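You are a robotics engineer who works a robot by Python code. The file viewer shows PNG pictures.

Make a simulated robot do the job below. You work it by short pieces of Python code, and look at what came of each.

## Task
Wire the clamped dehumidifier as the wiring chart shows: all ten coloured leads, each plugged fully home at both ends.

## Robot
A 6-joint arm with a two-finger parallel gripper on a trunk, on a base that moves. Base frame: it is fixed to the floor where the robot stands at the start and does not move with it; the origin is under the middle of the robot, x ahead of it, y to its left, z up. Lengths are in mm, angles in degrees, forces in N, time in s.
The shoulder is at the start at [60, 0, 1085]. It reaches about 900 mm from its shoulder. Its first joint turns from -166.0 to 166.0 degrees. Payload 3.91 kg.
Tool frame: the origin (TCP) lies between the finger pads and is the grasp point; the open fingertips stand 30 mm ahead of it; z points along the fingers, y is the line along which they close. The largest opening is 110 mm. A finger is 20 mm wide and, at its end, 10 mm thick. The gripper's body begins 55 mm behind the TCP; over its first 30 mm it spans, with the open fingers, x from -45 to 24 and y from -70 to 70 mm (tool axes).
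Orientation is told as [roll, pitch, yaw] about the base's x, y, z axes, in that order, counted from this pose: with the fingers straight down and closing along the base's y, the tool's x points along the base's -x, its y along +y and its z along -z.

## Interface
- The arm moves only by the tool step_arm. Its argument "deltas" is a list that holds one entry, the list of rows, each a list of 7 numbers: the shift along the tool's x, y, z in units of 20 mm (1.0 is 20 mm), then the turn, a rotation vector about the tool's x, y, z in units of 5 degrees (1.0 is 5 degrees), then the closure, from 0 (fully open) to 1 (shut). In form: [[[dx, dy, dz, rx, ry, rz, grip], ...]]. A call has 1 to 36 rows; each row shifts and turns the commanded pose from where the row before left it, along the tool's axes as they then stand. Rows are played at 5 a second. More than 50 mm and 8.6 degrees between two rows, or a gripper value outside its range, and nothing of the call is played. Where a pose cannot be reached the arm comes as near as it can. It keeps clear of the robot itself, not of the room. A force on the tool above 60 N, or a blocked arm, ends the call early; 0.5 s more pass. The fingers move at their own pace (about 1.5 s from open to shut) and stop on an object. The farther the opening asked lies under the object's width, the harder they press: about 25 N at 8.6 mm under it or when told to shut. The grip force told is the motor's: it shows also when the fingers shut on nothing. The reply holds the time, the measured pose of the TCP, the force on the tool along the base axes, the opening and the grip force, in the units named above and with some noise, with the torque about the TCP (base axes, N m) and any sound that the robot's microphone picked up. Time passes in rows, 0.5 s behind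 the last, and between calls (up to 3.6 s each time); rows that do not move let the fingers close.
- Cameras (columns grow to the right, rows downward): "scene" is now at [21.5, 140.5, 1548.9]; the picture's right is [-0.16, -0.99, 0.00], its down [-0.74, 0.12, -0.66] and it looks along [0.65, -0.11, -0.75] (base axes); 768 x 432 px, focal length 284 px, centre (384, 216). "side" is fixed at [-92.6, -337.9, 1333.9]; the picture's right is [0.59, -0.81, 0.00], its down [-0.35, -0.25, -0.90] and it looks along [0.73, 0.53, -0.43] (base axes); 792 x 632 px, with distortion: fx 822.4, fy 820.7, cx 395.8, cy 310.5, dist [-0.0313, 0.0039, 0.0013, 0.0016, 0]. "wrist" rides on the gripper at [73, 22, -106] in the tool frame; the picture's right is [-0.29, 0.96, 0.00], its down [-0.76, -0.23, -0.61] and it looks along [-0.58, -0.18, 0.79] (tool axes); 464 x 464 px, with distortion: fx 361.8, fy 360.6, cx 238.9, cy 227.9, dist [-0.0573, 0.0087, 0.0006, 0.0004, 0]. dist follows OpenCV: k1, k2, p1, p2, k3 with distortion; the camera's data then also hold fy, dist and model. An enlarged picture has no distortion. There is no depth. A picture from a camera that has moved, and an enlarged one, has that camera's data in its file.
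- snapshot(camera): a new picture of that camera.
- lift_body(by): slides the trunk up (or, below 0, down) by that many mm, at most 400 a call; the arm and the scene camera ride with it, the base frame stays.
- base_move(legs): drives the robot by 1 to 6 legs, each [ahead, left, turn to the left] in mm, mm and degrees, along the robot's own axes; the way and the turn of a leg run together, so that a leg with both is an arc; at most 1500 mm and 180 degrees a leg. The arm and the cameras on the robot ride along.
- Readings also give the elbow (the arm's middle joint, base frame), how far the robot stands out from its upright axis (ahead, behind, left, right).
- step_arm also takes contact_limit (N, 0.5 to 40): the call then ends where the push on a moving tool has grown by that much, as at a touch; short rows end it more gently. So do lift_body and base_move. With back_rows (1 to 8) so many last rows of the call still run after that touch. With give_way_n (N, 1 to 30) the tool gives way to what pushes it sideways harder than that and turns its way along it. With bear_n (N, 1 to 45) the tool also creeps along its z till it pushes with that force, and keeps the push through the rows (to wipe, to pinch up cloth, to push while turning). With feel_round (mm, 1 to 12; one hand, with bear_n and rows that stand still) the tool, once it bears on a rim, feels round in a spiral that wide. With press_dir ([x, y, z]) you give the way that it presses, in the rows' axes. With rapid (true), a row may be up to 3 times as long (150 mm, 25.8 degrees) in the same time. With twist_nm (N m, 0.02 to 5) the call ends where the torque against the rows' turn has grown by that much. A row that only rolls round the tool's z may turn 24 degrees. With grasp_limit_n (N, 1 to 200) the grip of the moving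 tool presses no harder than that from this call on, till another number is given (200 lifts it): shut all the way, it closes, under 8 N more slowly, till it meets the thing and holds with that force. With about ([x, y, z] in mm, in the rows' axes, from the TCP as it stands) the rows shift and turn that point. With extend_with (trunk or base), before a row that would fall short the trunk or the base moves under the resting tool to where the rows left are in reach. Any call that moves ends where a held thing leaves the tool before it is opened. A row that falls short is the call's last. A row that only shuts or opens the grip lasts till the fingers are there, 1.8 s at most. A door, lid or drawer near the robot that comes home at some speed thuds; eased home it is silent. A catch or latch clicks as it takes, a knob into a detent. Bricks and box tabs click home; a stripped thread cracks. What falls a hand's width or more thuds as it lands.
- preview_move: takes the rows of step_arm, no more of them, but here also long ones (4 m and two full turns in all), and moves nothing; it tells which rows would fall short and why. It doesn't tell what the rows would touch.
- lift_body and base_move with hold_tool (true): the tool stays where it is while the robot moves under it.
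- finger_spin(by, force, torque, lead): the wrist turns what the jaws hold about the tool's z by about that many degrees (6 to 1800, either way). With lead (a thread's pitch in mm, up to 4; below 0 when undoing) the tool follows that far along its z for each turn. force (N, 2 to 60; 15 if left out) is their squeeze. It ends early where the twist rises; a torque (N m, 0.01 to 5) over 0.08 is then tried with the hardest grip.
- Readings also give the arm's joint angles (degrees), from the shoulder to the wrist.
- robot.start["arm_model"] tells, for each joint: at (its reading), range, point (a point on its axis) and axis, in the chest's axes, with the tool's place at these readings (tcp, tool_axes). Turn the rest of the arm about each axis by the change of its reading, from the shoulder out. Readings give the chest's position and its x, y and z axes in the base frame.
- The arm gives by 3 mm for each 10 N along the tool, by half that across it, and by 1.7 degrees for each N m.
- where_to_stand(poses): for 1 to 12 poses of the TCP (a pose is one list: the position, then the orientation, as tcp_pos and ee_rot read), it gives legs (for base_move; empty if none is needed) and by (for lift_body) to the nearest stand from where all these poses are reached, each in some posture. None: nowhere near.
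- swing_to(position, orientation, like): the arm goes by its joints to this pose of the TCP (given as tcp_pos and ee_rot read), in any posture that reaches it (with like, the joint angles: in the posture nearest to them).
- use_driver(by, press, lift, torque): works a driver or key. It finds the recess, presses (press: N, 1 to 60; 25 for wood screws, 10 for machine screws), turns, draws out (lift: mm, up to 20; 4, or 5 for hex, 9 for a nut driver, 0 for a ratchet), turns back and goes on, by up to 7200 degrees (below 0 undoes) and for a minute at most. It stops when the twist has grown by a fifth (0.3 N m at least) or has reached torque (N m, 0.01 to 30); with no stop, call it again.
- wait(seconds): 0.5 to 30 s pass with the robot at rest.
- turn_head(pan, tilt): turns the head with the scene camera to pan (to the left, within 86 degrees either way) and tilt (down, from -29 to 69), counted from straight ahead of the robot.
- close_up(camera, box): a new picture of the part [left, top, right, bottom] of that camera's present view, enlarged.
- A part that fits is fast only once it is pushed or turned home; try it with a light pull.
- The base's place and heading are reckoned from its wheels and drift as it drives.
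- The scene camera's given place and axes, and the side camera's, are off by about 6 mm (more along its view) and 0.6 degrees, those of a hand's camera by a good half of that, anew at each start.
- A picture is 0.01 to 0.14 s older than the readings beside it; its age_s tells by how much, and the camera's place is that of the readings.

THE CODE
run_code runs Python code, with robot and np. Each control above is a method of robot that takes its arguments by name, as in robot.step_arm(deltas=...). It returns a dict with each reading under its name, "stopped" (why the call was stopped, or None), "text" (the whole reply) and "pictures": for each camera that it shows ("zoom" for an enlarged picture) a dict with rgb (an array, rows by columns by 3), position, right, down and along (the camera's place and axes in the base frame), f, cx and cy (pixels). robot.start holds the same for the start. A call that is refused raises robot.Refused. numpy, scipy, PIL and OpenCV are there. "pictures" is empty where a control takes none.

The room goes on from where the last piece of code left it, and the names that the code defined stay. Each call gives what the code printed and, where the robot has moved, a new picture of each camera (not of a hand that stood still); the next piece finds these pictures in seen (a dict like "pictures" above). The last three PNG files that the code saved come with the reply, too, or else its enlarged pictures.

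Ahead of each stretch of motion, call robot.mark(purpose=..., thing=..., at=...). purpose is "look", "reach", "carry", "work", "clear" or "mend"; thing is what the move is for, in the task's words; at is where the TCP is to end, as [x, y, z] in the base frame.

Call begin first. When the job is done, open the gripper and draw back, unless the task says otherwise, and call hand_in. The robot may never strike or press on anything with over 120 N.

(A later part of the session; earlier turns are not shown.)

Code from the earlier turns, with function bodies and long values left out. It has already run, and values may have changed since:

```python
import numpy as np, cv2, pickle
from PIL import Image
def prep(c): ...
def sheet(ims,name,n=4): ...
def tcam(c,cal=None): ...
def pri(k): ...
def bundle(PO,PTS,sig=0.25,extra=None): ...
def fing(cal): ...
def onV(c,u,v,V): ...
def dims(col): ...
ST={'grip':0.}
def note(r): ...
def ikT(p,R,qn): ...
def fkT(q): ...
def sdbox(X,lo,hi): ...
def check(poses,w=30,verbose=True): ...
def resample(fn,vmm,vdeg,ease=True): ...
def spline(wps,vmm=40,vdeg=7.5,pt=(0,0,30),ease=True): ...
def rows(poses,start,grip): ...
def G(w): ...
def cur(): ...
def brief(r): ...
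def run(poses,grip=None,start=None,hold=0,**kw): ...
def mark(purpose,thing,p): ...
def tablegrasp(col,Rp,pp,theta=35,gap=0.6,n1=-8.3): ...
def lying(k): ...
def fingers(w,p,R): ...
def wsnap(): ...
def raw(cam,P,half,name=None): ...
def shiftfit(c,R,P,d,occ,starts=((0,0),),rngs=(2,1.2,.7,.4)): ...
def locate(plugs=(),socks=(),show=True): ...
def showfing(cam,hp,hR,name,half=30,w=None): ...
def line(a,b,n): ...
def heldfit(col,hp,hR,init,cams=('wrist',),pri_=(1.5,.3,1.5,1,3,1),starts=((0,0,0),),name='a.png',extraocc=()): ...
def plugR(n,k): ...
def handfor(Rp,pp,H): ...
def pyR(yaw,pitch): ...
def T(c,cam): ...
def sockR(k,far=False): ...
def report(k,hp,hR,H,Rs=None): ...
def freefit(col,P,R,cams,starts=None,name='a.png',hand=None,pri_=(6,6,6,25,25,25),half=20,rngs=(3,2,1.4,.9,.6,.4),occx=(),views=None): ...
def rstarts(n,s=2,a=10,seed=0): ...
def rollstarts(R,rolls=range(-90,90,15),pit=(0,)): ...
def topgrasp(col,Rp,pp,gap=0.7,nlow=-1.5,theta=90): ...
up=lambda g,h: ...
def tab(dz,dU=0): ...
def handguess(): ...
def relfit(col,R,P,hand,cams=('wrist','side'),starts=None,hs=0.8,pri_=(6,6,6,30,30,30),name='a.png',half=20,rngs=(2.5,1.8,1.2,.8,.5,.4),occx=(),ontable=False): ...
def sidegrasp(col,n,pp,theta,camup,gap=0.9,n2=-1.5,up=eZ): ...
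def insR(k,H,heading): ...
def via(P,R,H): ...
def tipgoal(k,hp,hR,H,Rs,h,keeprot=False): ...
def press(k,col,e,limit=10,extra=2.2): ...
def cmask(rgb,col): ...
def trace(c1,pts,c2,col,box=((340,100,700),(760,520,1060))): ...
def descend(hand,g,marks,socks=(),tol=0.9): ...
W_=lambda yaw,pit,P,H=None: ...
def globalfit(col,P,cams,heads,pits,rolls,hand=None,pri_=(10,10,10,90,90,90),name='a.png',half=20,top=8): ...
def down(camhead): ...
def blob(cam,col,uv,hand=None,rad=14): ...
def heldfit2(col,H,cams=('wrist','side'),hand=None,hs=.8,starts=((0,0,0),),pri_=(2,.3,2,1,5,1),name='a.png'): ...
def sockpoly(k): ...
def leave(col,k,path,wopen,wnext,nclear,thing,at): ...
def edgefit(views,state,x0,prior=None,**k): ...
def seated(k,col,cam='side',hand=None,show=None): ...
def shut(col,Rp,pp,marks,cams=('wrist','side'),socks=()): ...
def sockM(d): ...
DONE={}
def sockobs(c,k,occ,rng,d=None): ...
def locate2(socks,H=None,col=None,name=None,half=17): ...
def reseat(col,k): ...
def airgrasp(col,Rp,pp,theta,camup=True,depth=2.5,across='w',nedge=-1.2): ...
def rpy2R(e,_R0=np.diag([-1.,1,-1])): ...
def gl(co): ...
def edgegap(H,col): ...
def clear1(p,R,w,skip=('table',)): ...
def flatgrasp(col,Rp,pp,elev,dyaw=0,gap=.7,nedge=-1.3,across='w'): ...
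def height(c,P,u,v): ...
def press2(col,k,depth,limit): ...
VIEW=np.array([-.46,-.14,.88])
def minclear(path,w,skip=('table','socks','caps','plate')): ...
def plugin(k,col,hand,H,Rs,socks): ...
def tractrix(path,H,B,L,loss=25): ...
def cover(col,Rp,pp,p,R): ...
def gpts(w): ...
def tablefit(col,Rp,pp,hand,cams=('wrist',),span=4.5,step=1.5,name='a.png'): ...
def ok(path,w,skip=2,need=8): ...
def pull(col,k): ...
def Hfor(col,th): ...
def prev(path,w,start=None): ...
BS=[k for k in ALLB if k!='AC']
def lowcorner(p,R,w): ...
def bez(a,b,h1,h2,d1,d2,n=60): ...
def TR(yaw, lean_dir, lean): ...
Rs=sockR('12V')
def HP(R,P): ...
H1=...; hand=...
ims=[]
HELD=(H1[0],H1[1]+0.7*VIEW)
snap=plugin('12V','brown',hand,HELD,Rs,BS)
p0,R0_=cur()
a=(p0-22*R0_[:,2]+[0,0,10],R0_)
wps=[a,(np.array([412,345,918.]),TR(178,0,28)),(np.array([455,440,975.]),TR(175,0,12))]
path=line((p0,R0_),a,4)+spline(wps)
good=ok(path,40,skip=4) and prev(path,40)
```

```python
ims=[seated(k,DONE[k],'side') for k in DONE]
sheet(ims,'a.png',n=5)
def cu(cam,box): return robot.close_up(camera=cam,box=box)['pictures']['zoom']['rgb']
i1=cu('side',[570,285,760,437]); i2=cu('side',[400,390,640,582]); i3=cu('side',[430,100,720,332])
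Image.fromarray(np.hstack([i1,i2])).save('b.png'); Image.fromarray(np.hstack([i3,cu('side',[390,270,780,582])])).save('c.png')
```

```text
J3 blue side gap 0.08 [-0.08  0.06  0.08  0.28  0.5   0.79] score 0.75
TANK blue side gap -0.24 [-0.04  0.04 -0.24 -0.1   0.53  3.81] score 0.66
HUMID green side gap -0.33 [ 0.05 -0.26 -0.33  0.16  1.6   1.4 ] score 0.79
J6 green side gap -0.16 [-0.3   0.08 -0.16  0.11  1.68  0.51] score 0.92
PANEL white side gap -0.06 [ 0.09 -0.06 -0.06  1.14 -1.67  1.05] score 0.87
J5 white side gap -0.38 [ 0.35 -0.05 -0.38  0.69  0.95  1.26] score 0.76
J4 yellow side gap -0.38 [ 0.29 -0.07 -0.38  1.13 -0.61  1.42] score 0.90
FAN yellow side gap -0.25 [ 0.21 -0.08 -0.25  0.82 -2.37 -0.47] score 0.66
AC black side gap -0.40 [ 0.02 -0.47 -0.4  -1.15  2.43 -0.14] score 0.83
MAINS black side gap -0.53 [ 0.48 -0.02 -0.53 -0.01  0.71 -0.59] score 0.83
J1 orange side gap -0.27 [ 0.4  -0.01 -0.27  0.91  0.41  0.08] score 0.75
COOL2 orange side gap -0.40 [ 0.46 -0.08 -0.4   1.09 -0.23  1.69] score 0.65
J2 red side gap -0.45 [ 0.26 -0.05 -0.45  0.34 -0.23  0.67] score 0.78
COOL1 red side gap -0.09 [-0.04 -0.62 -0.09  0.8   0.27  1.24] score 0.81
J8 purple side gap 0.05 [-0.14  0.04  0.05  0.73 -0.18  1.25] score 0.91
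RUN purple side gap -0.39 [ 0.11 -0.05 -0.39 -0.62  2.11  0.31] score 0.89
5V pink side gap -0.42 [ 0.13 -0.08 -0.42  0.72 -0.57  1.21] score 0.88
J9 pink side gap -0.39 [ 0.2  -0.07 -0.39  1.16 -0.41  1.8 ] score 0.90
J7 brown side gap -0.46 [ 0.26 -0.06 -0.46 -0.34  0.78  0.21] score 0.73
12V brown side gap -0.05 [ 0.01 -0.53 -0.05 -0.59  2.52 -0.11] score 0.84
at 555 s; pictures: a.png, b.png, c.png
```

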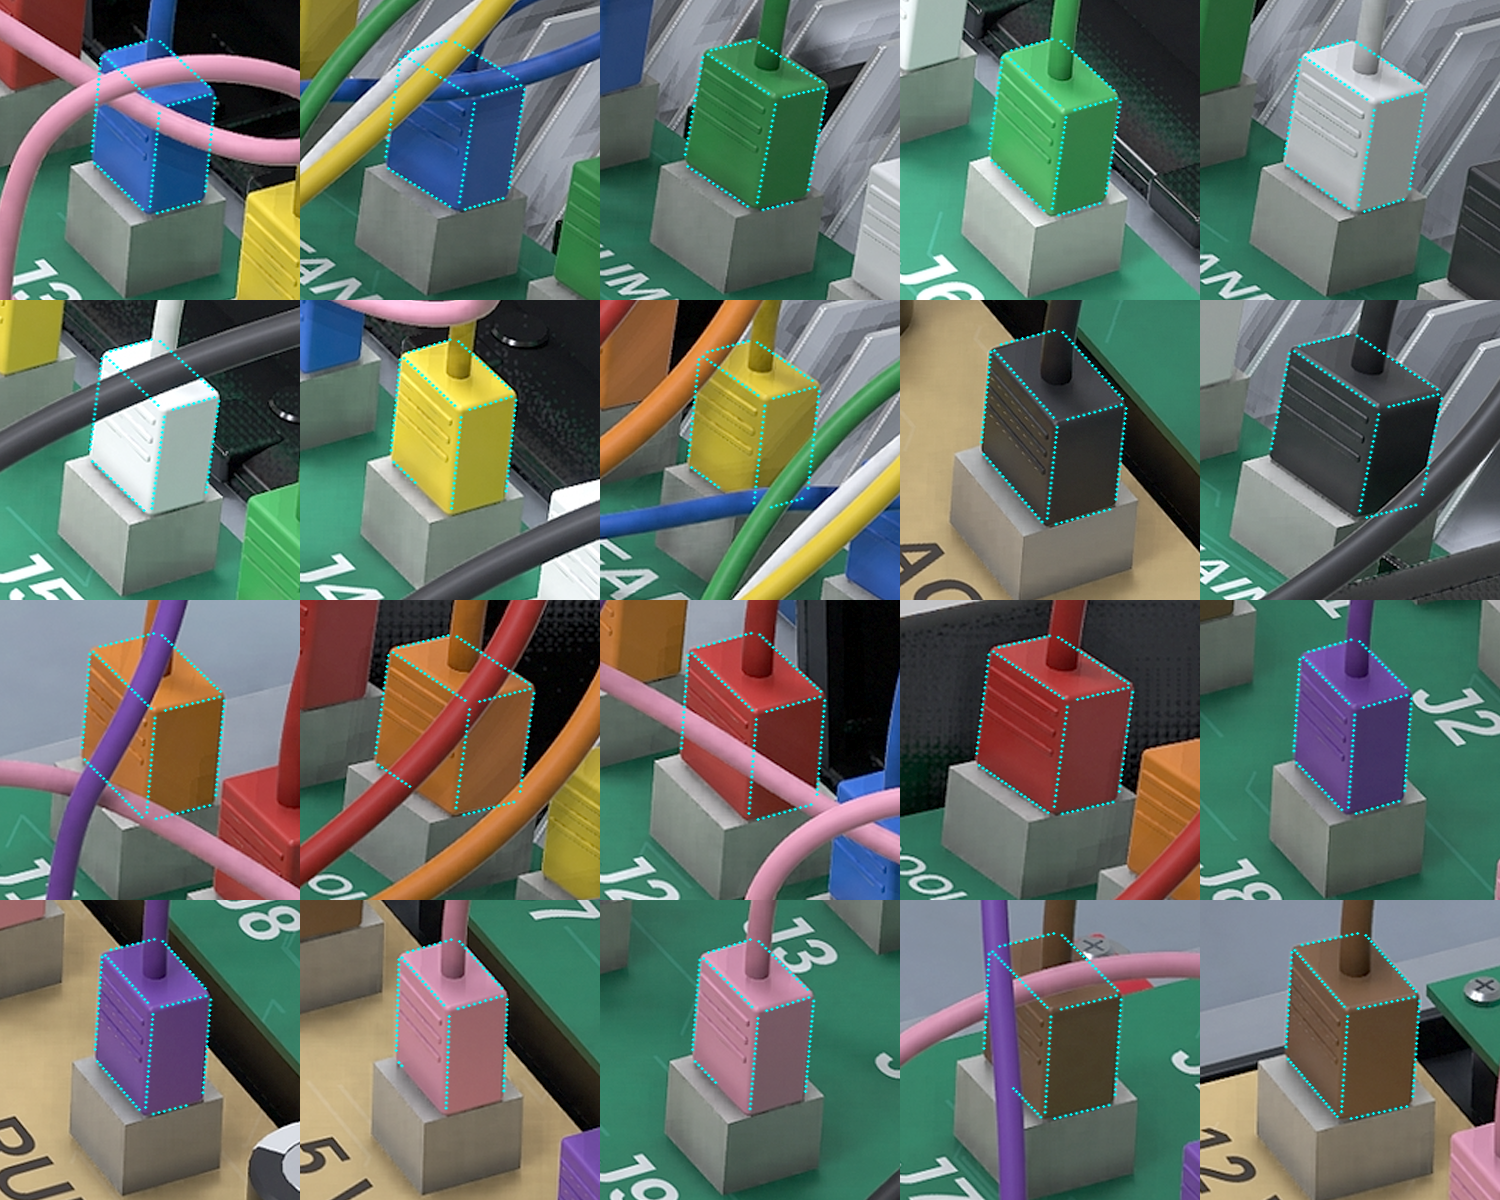

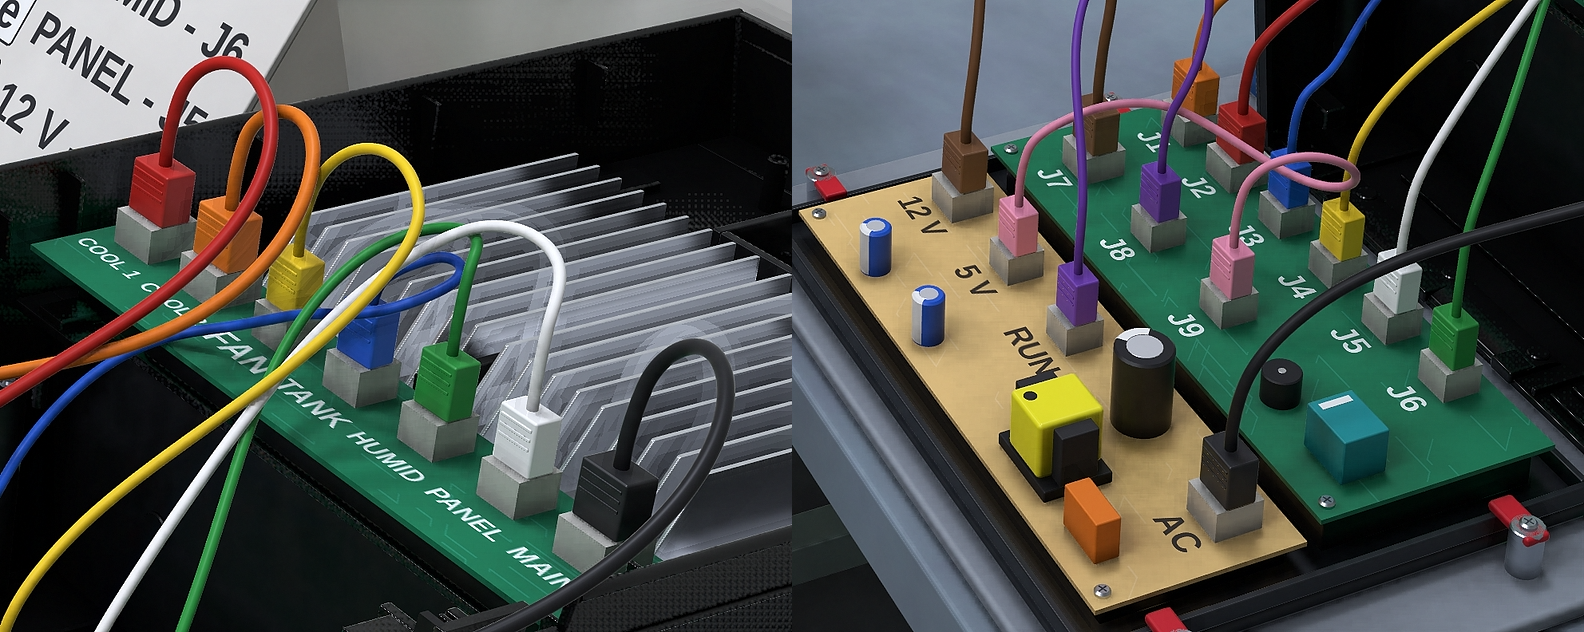

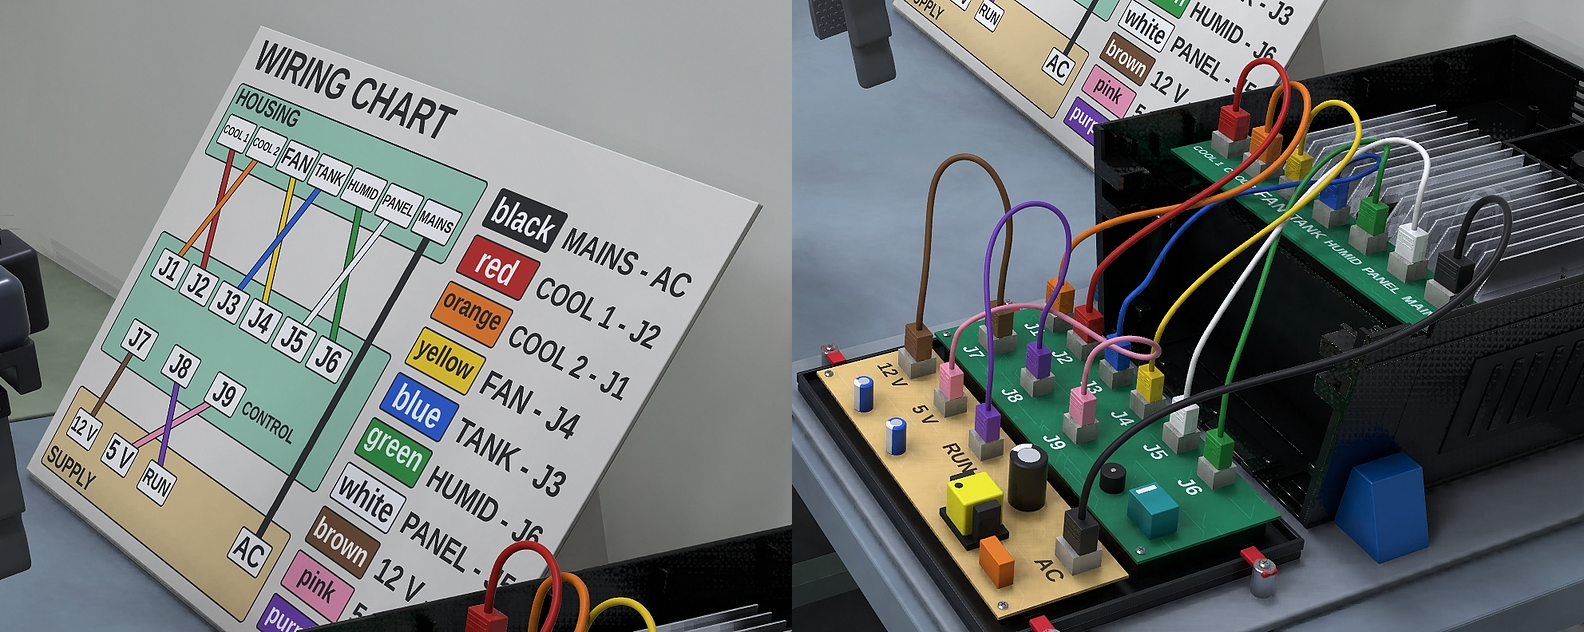

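Request:
hand_in()

```text
Handed in.
```

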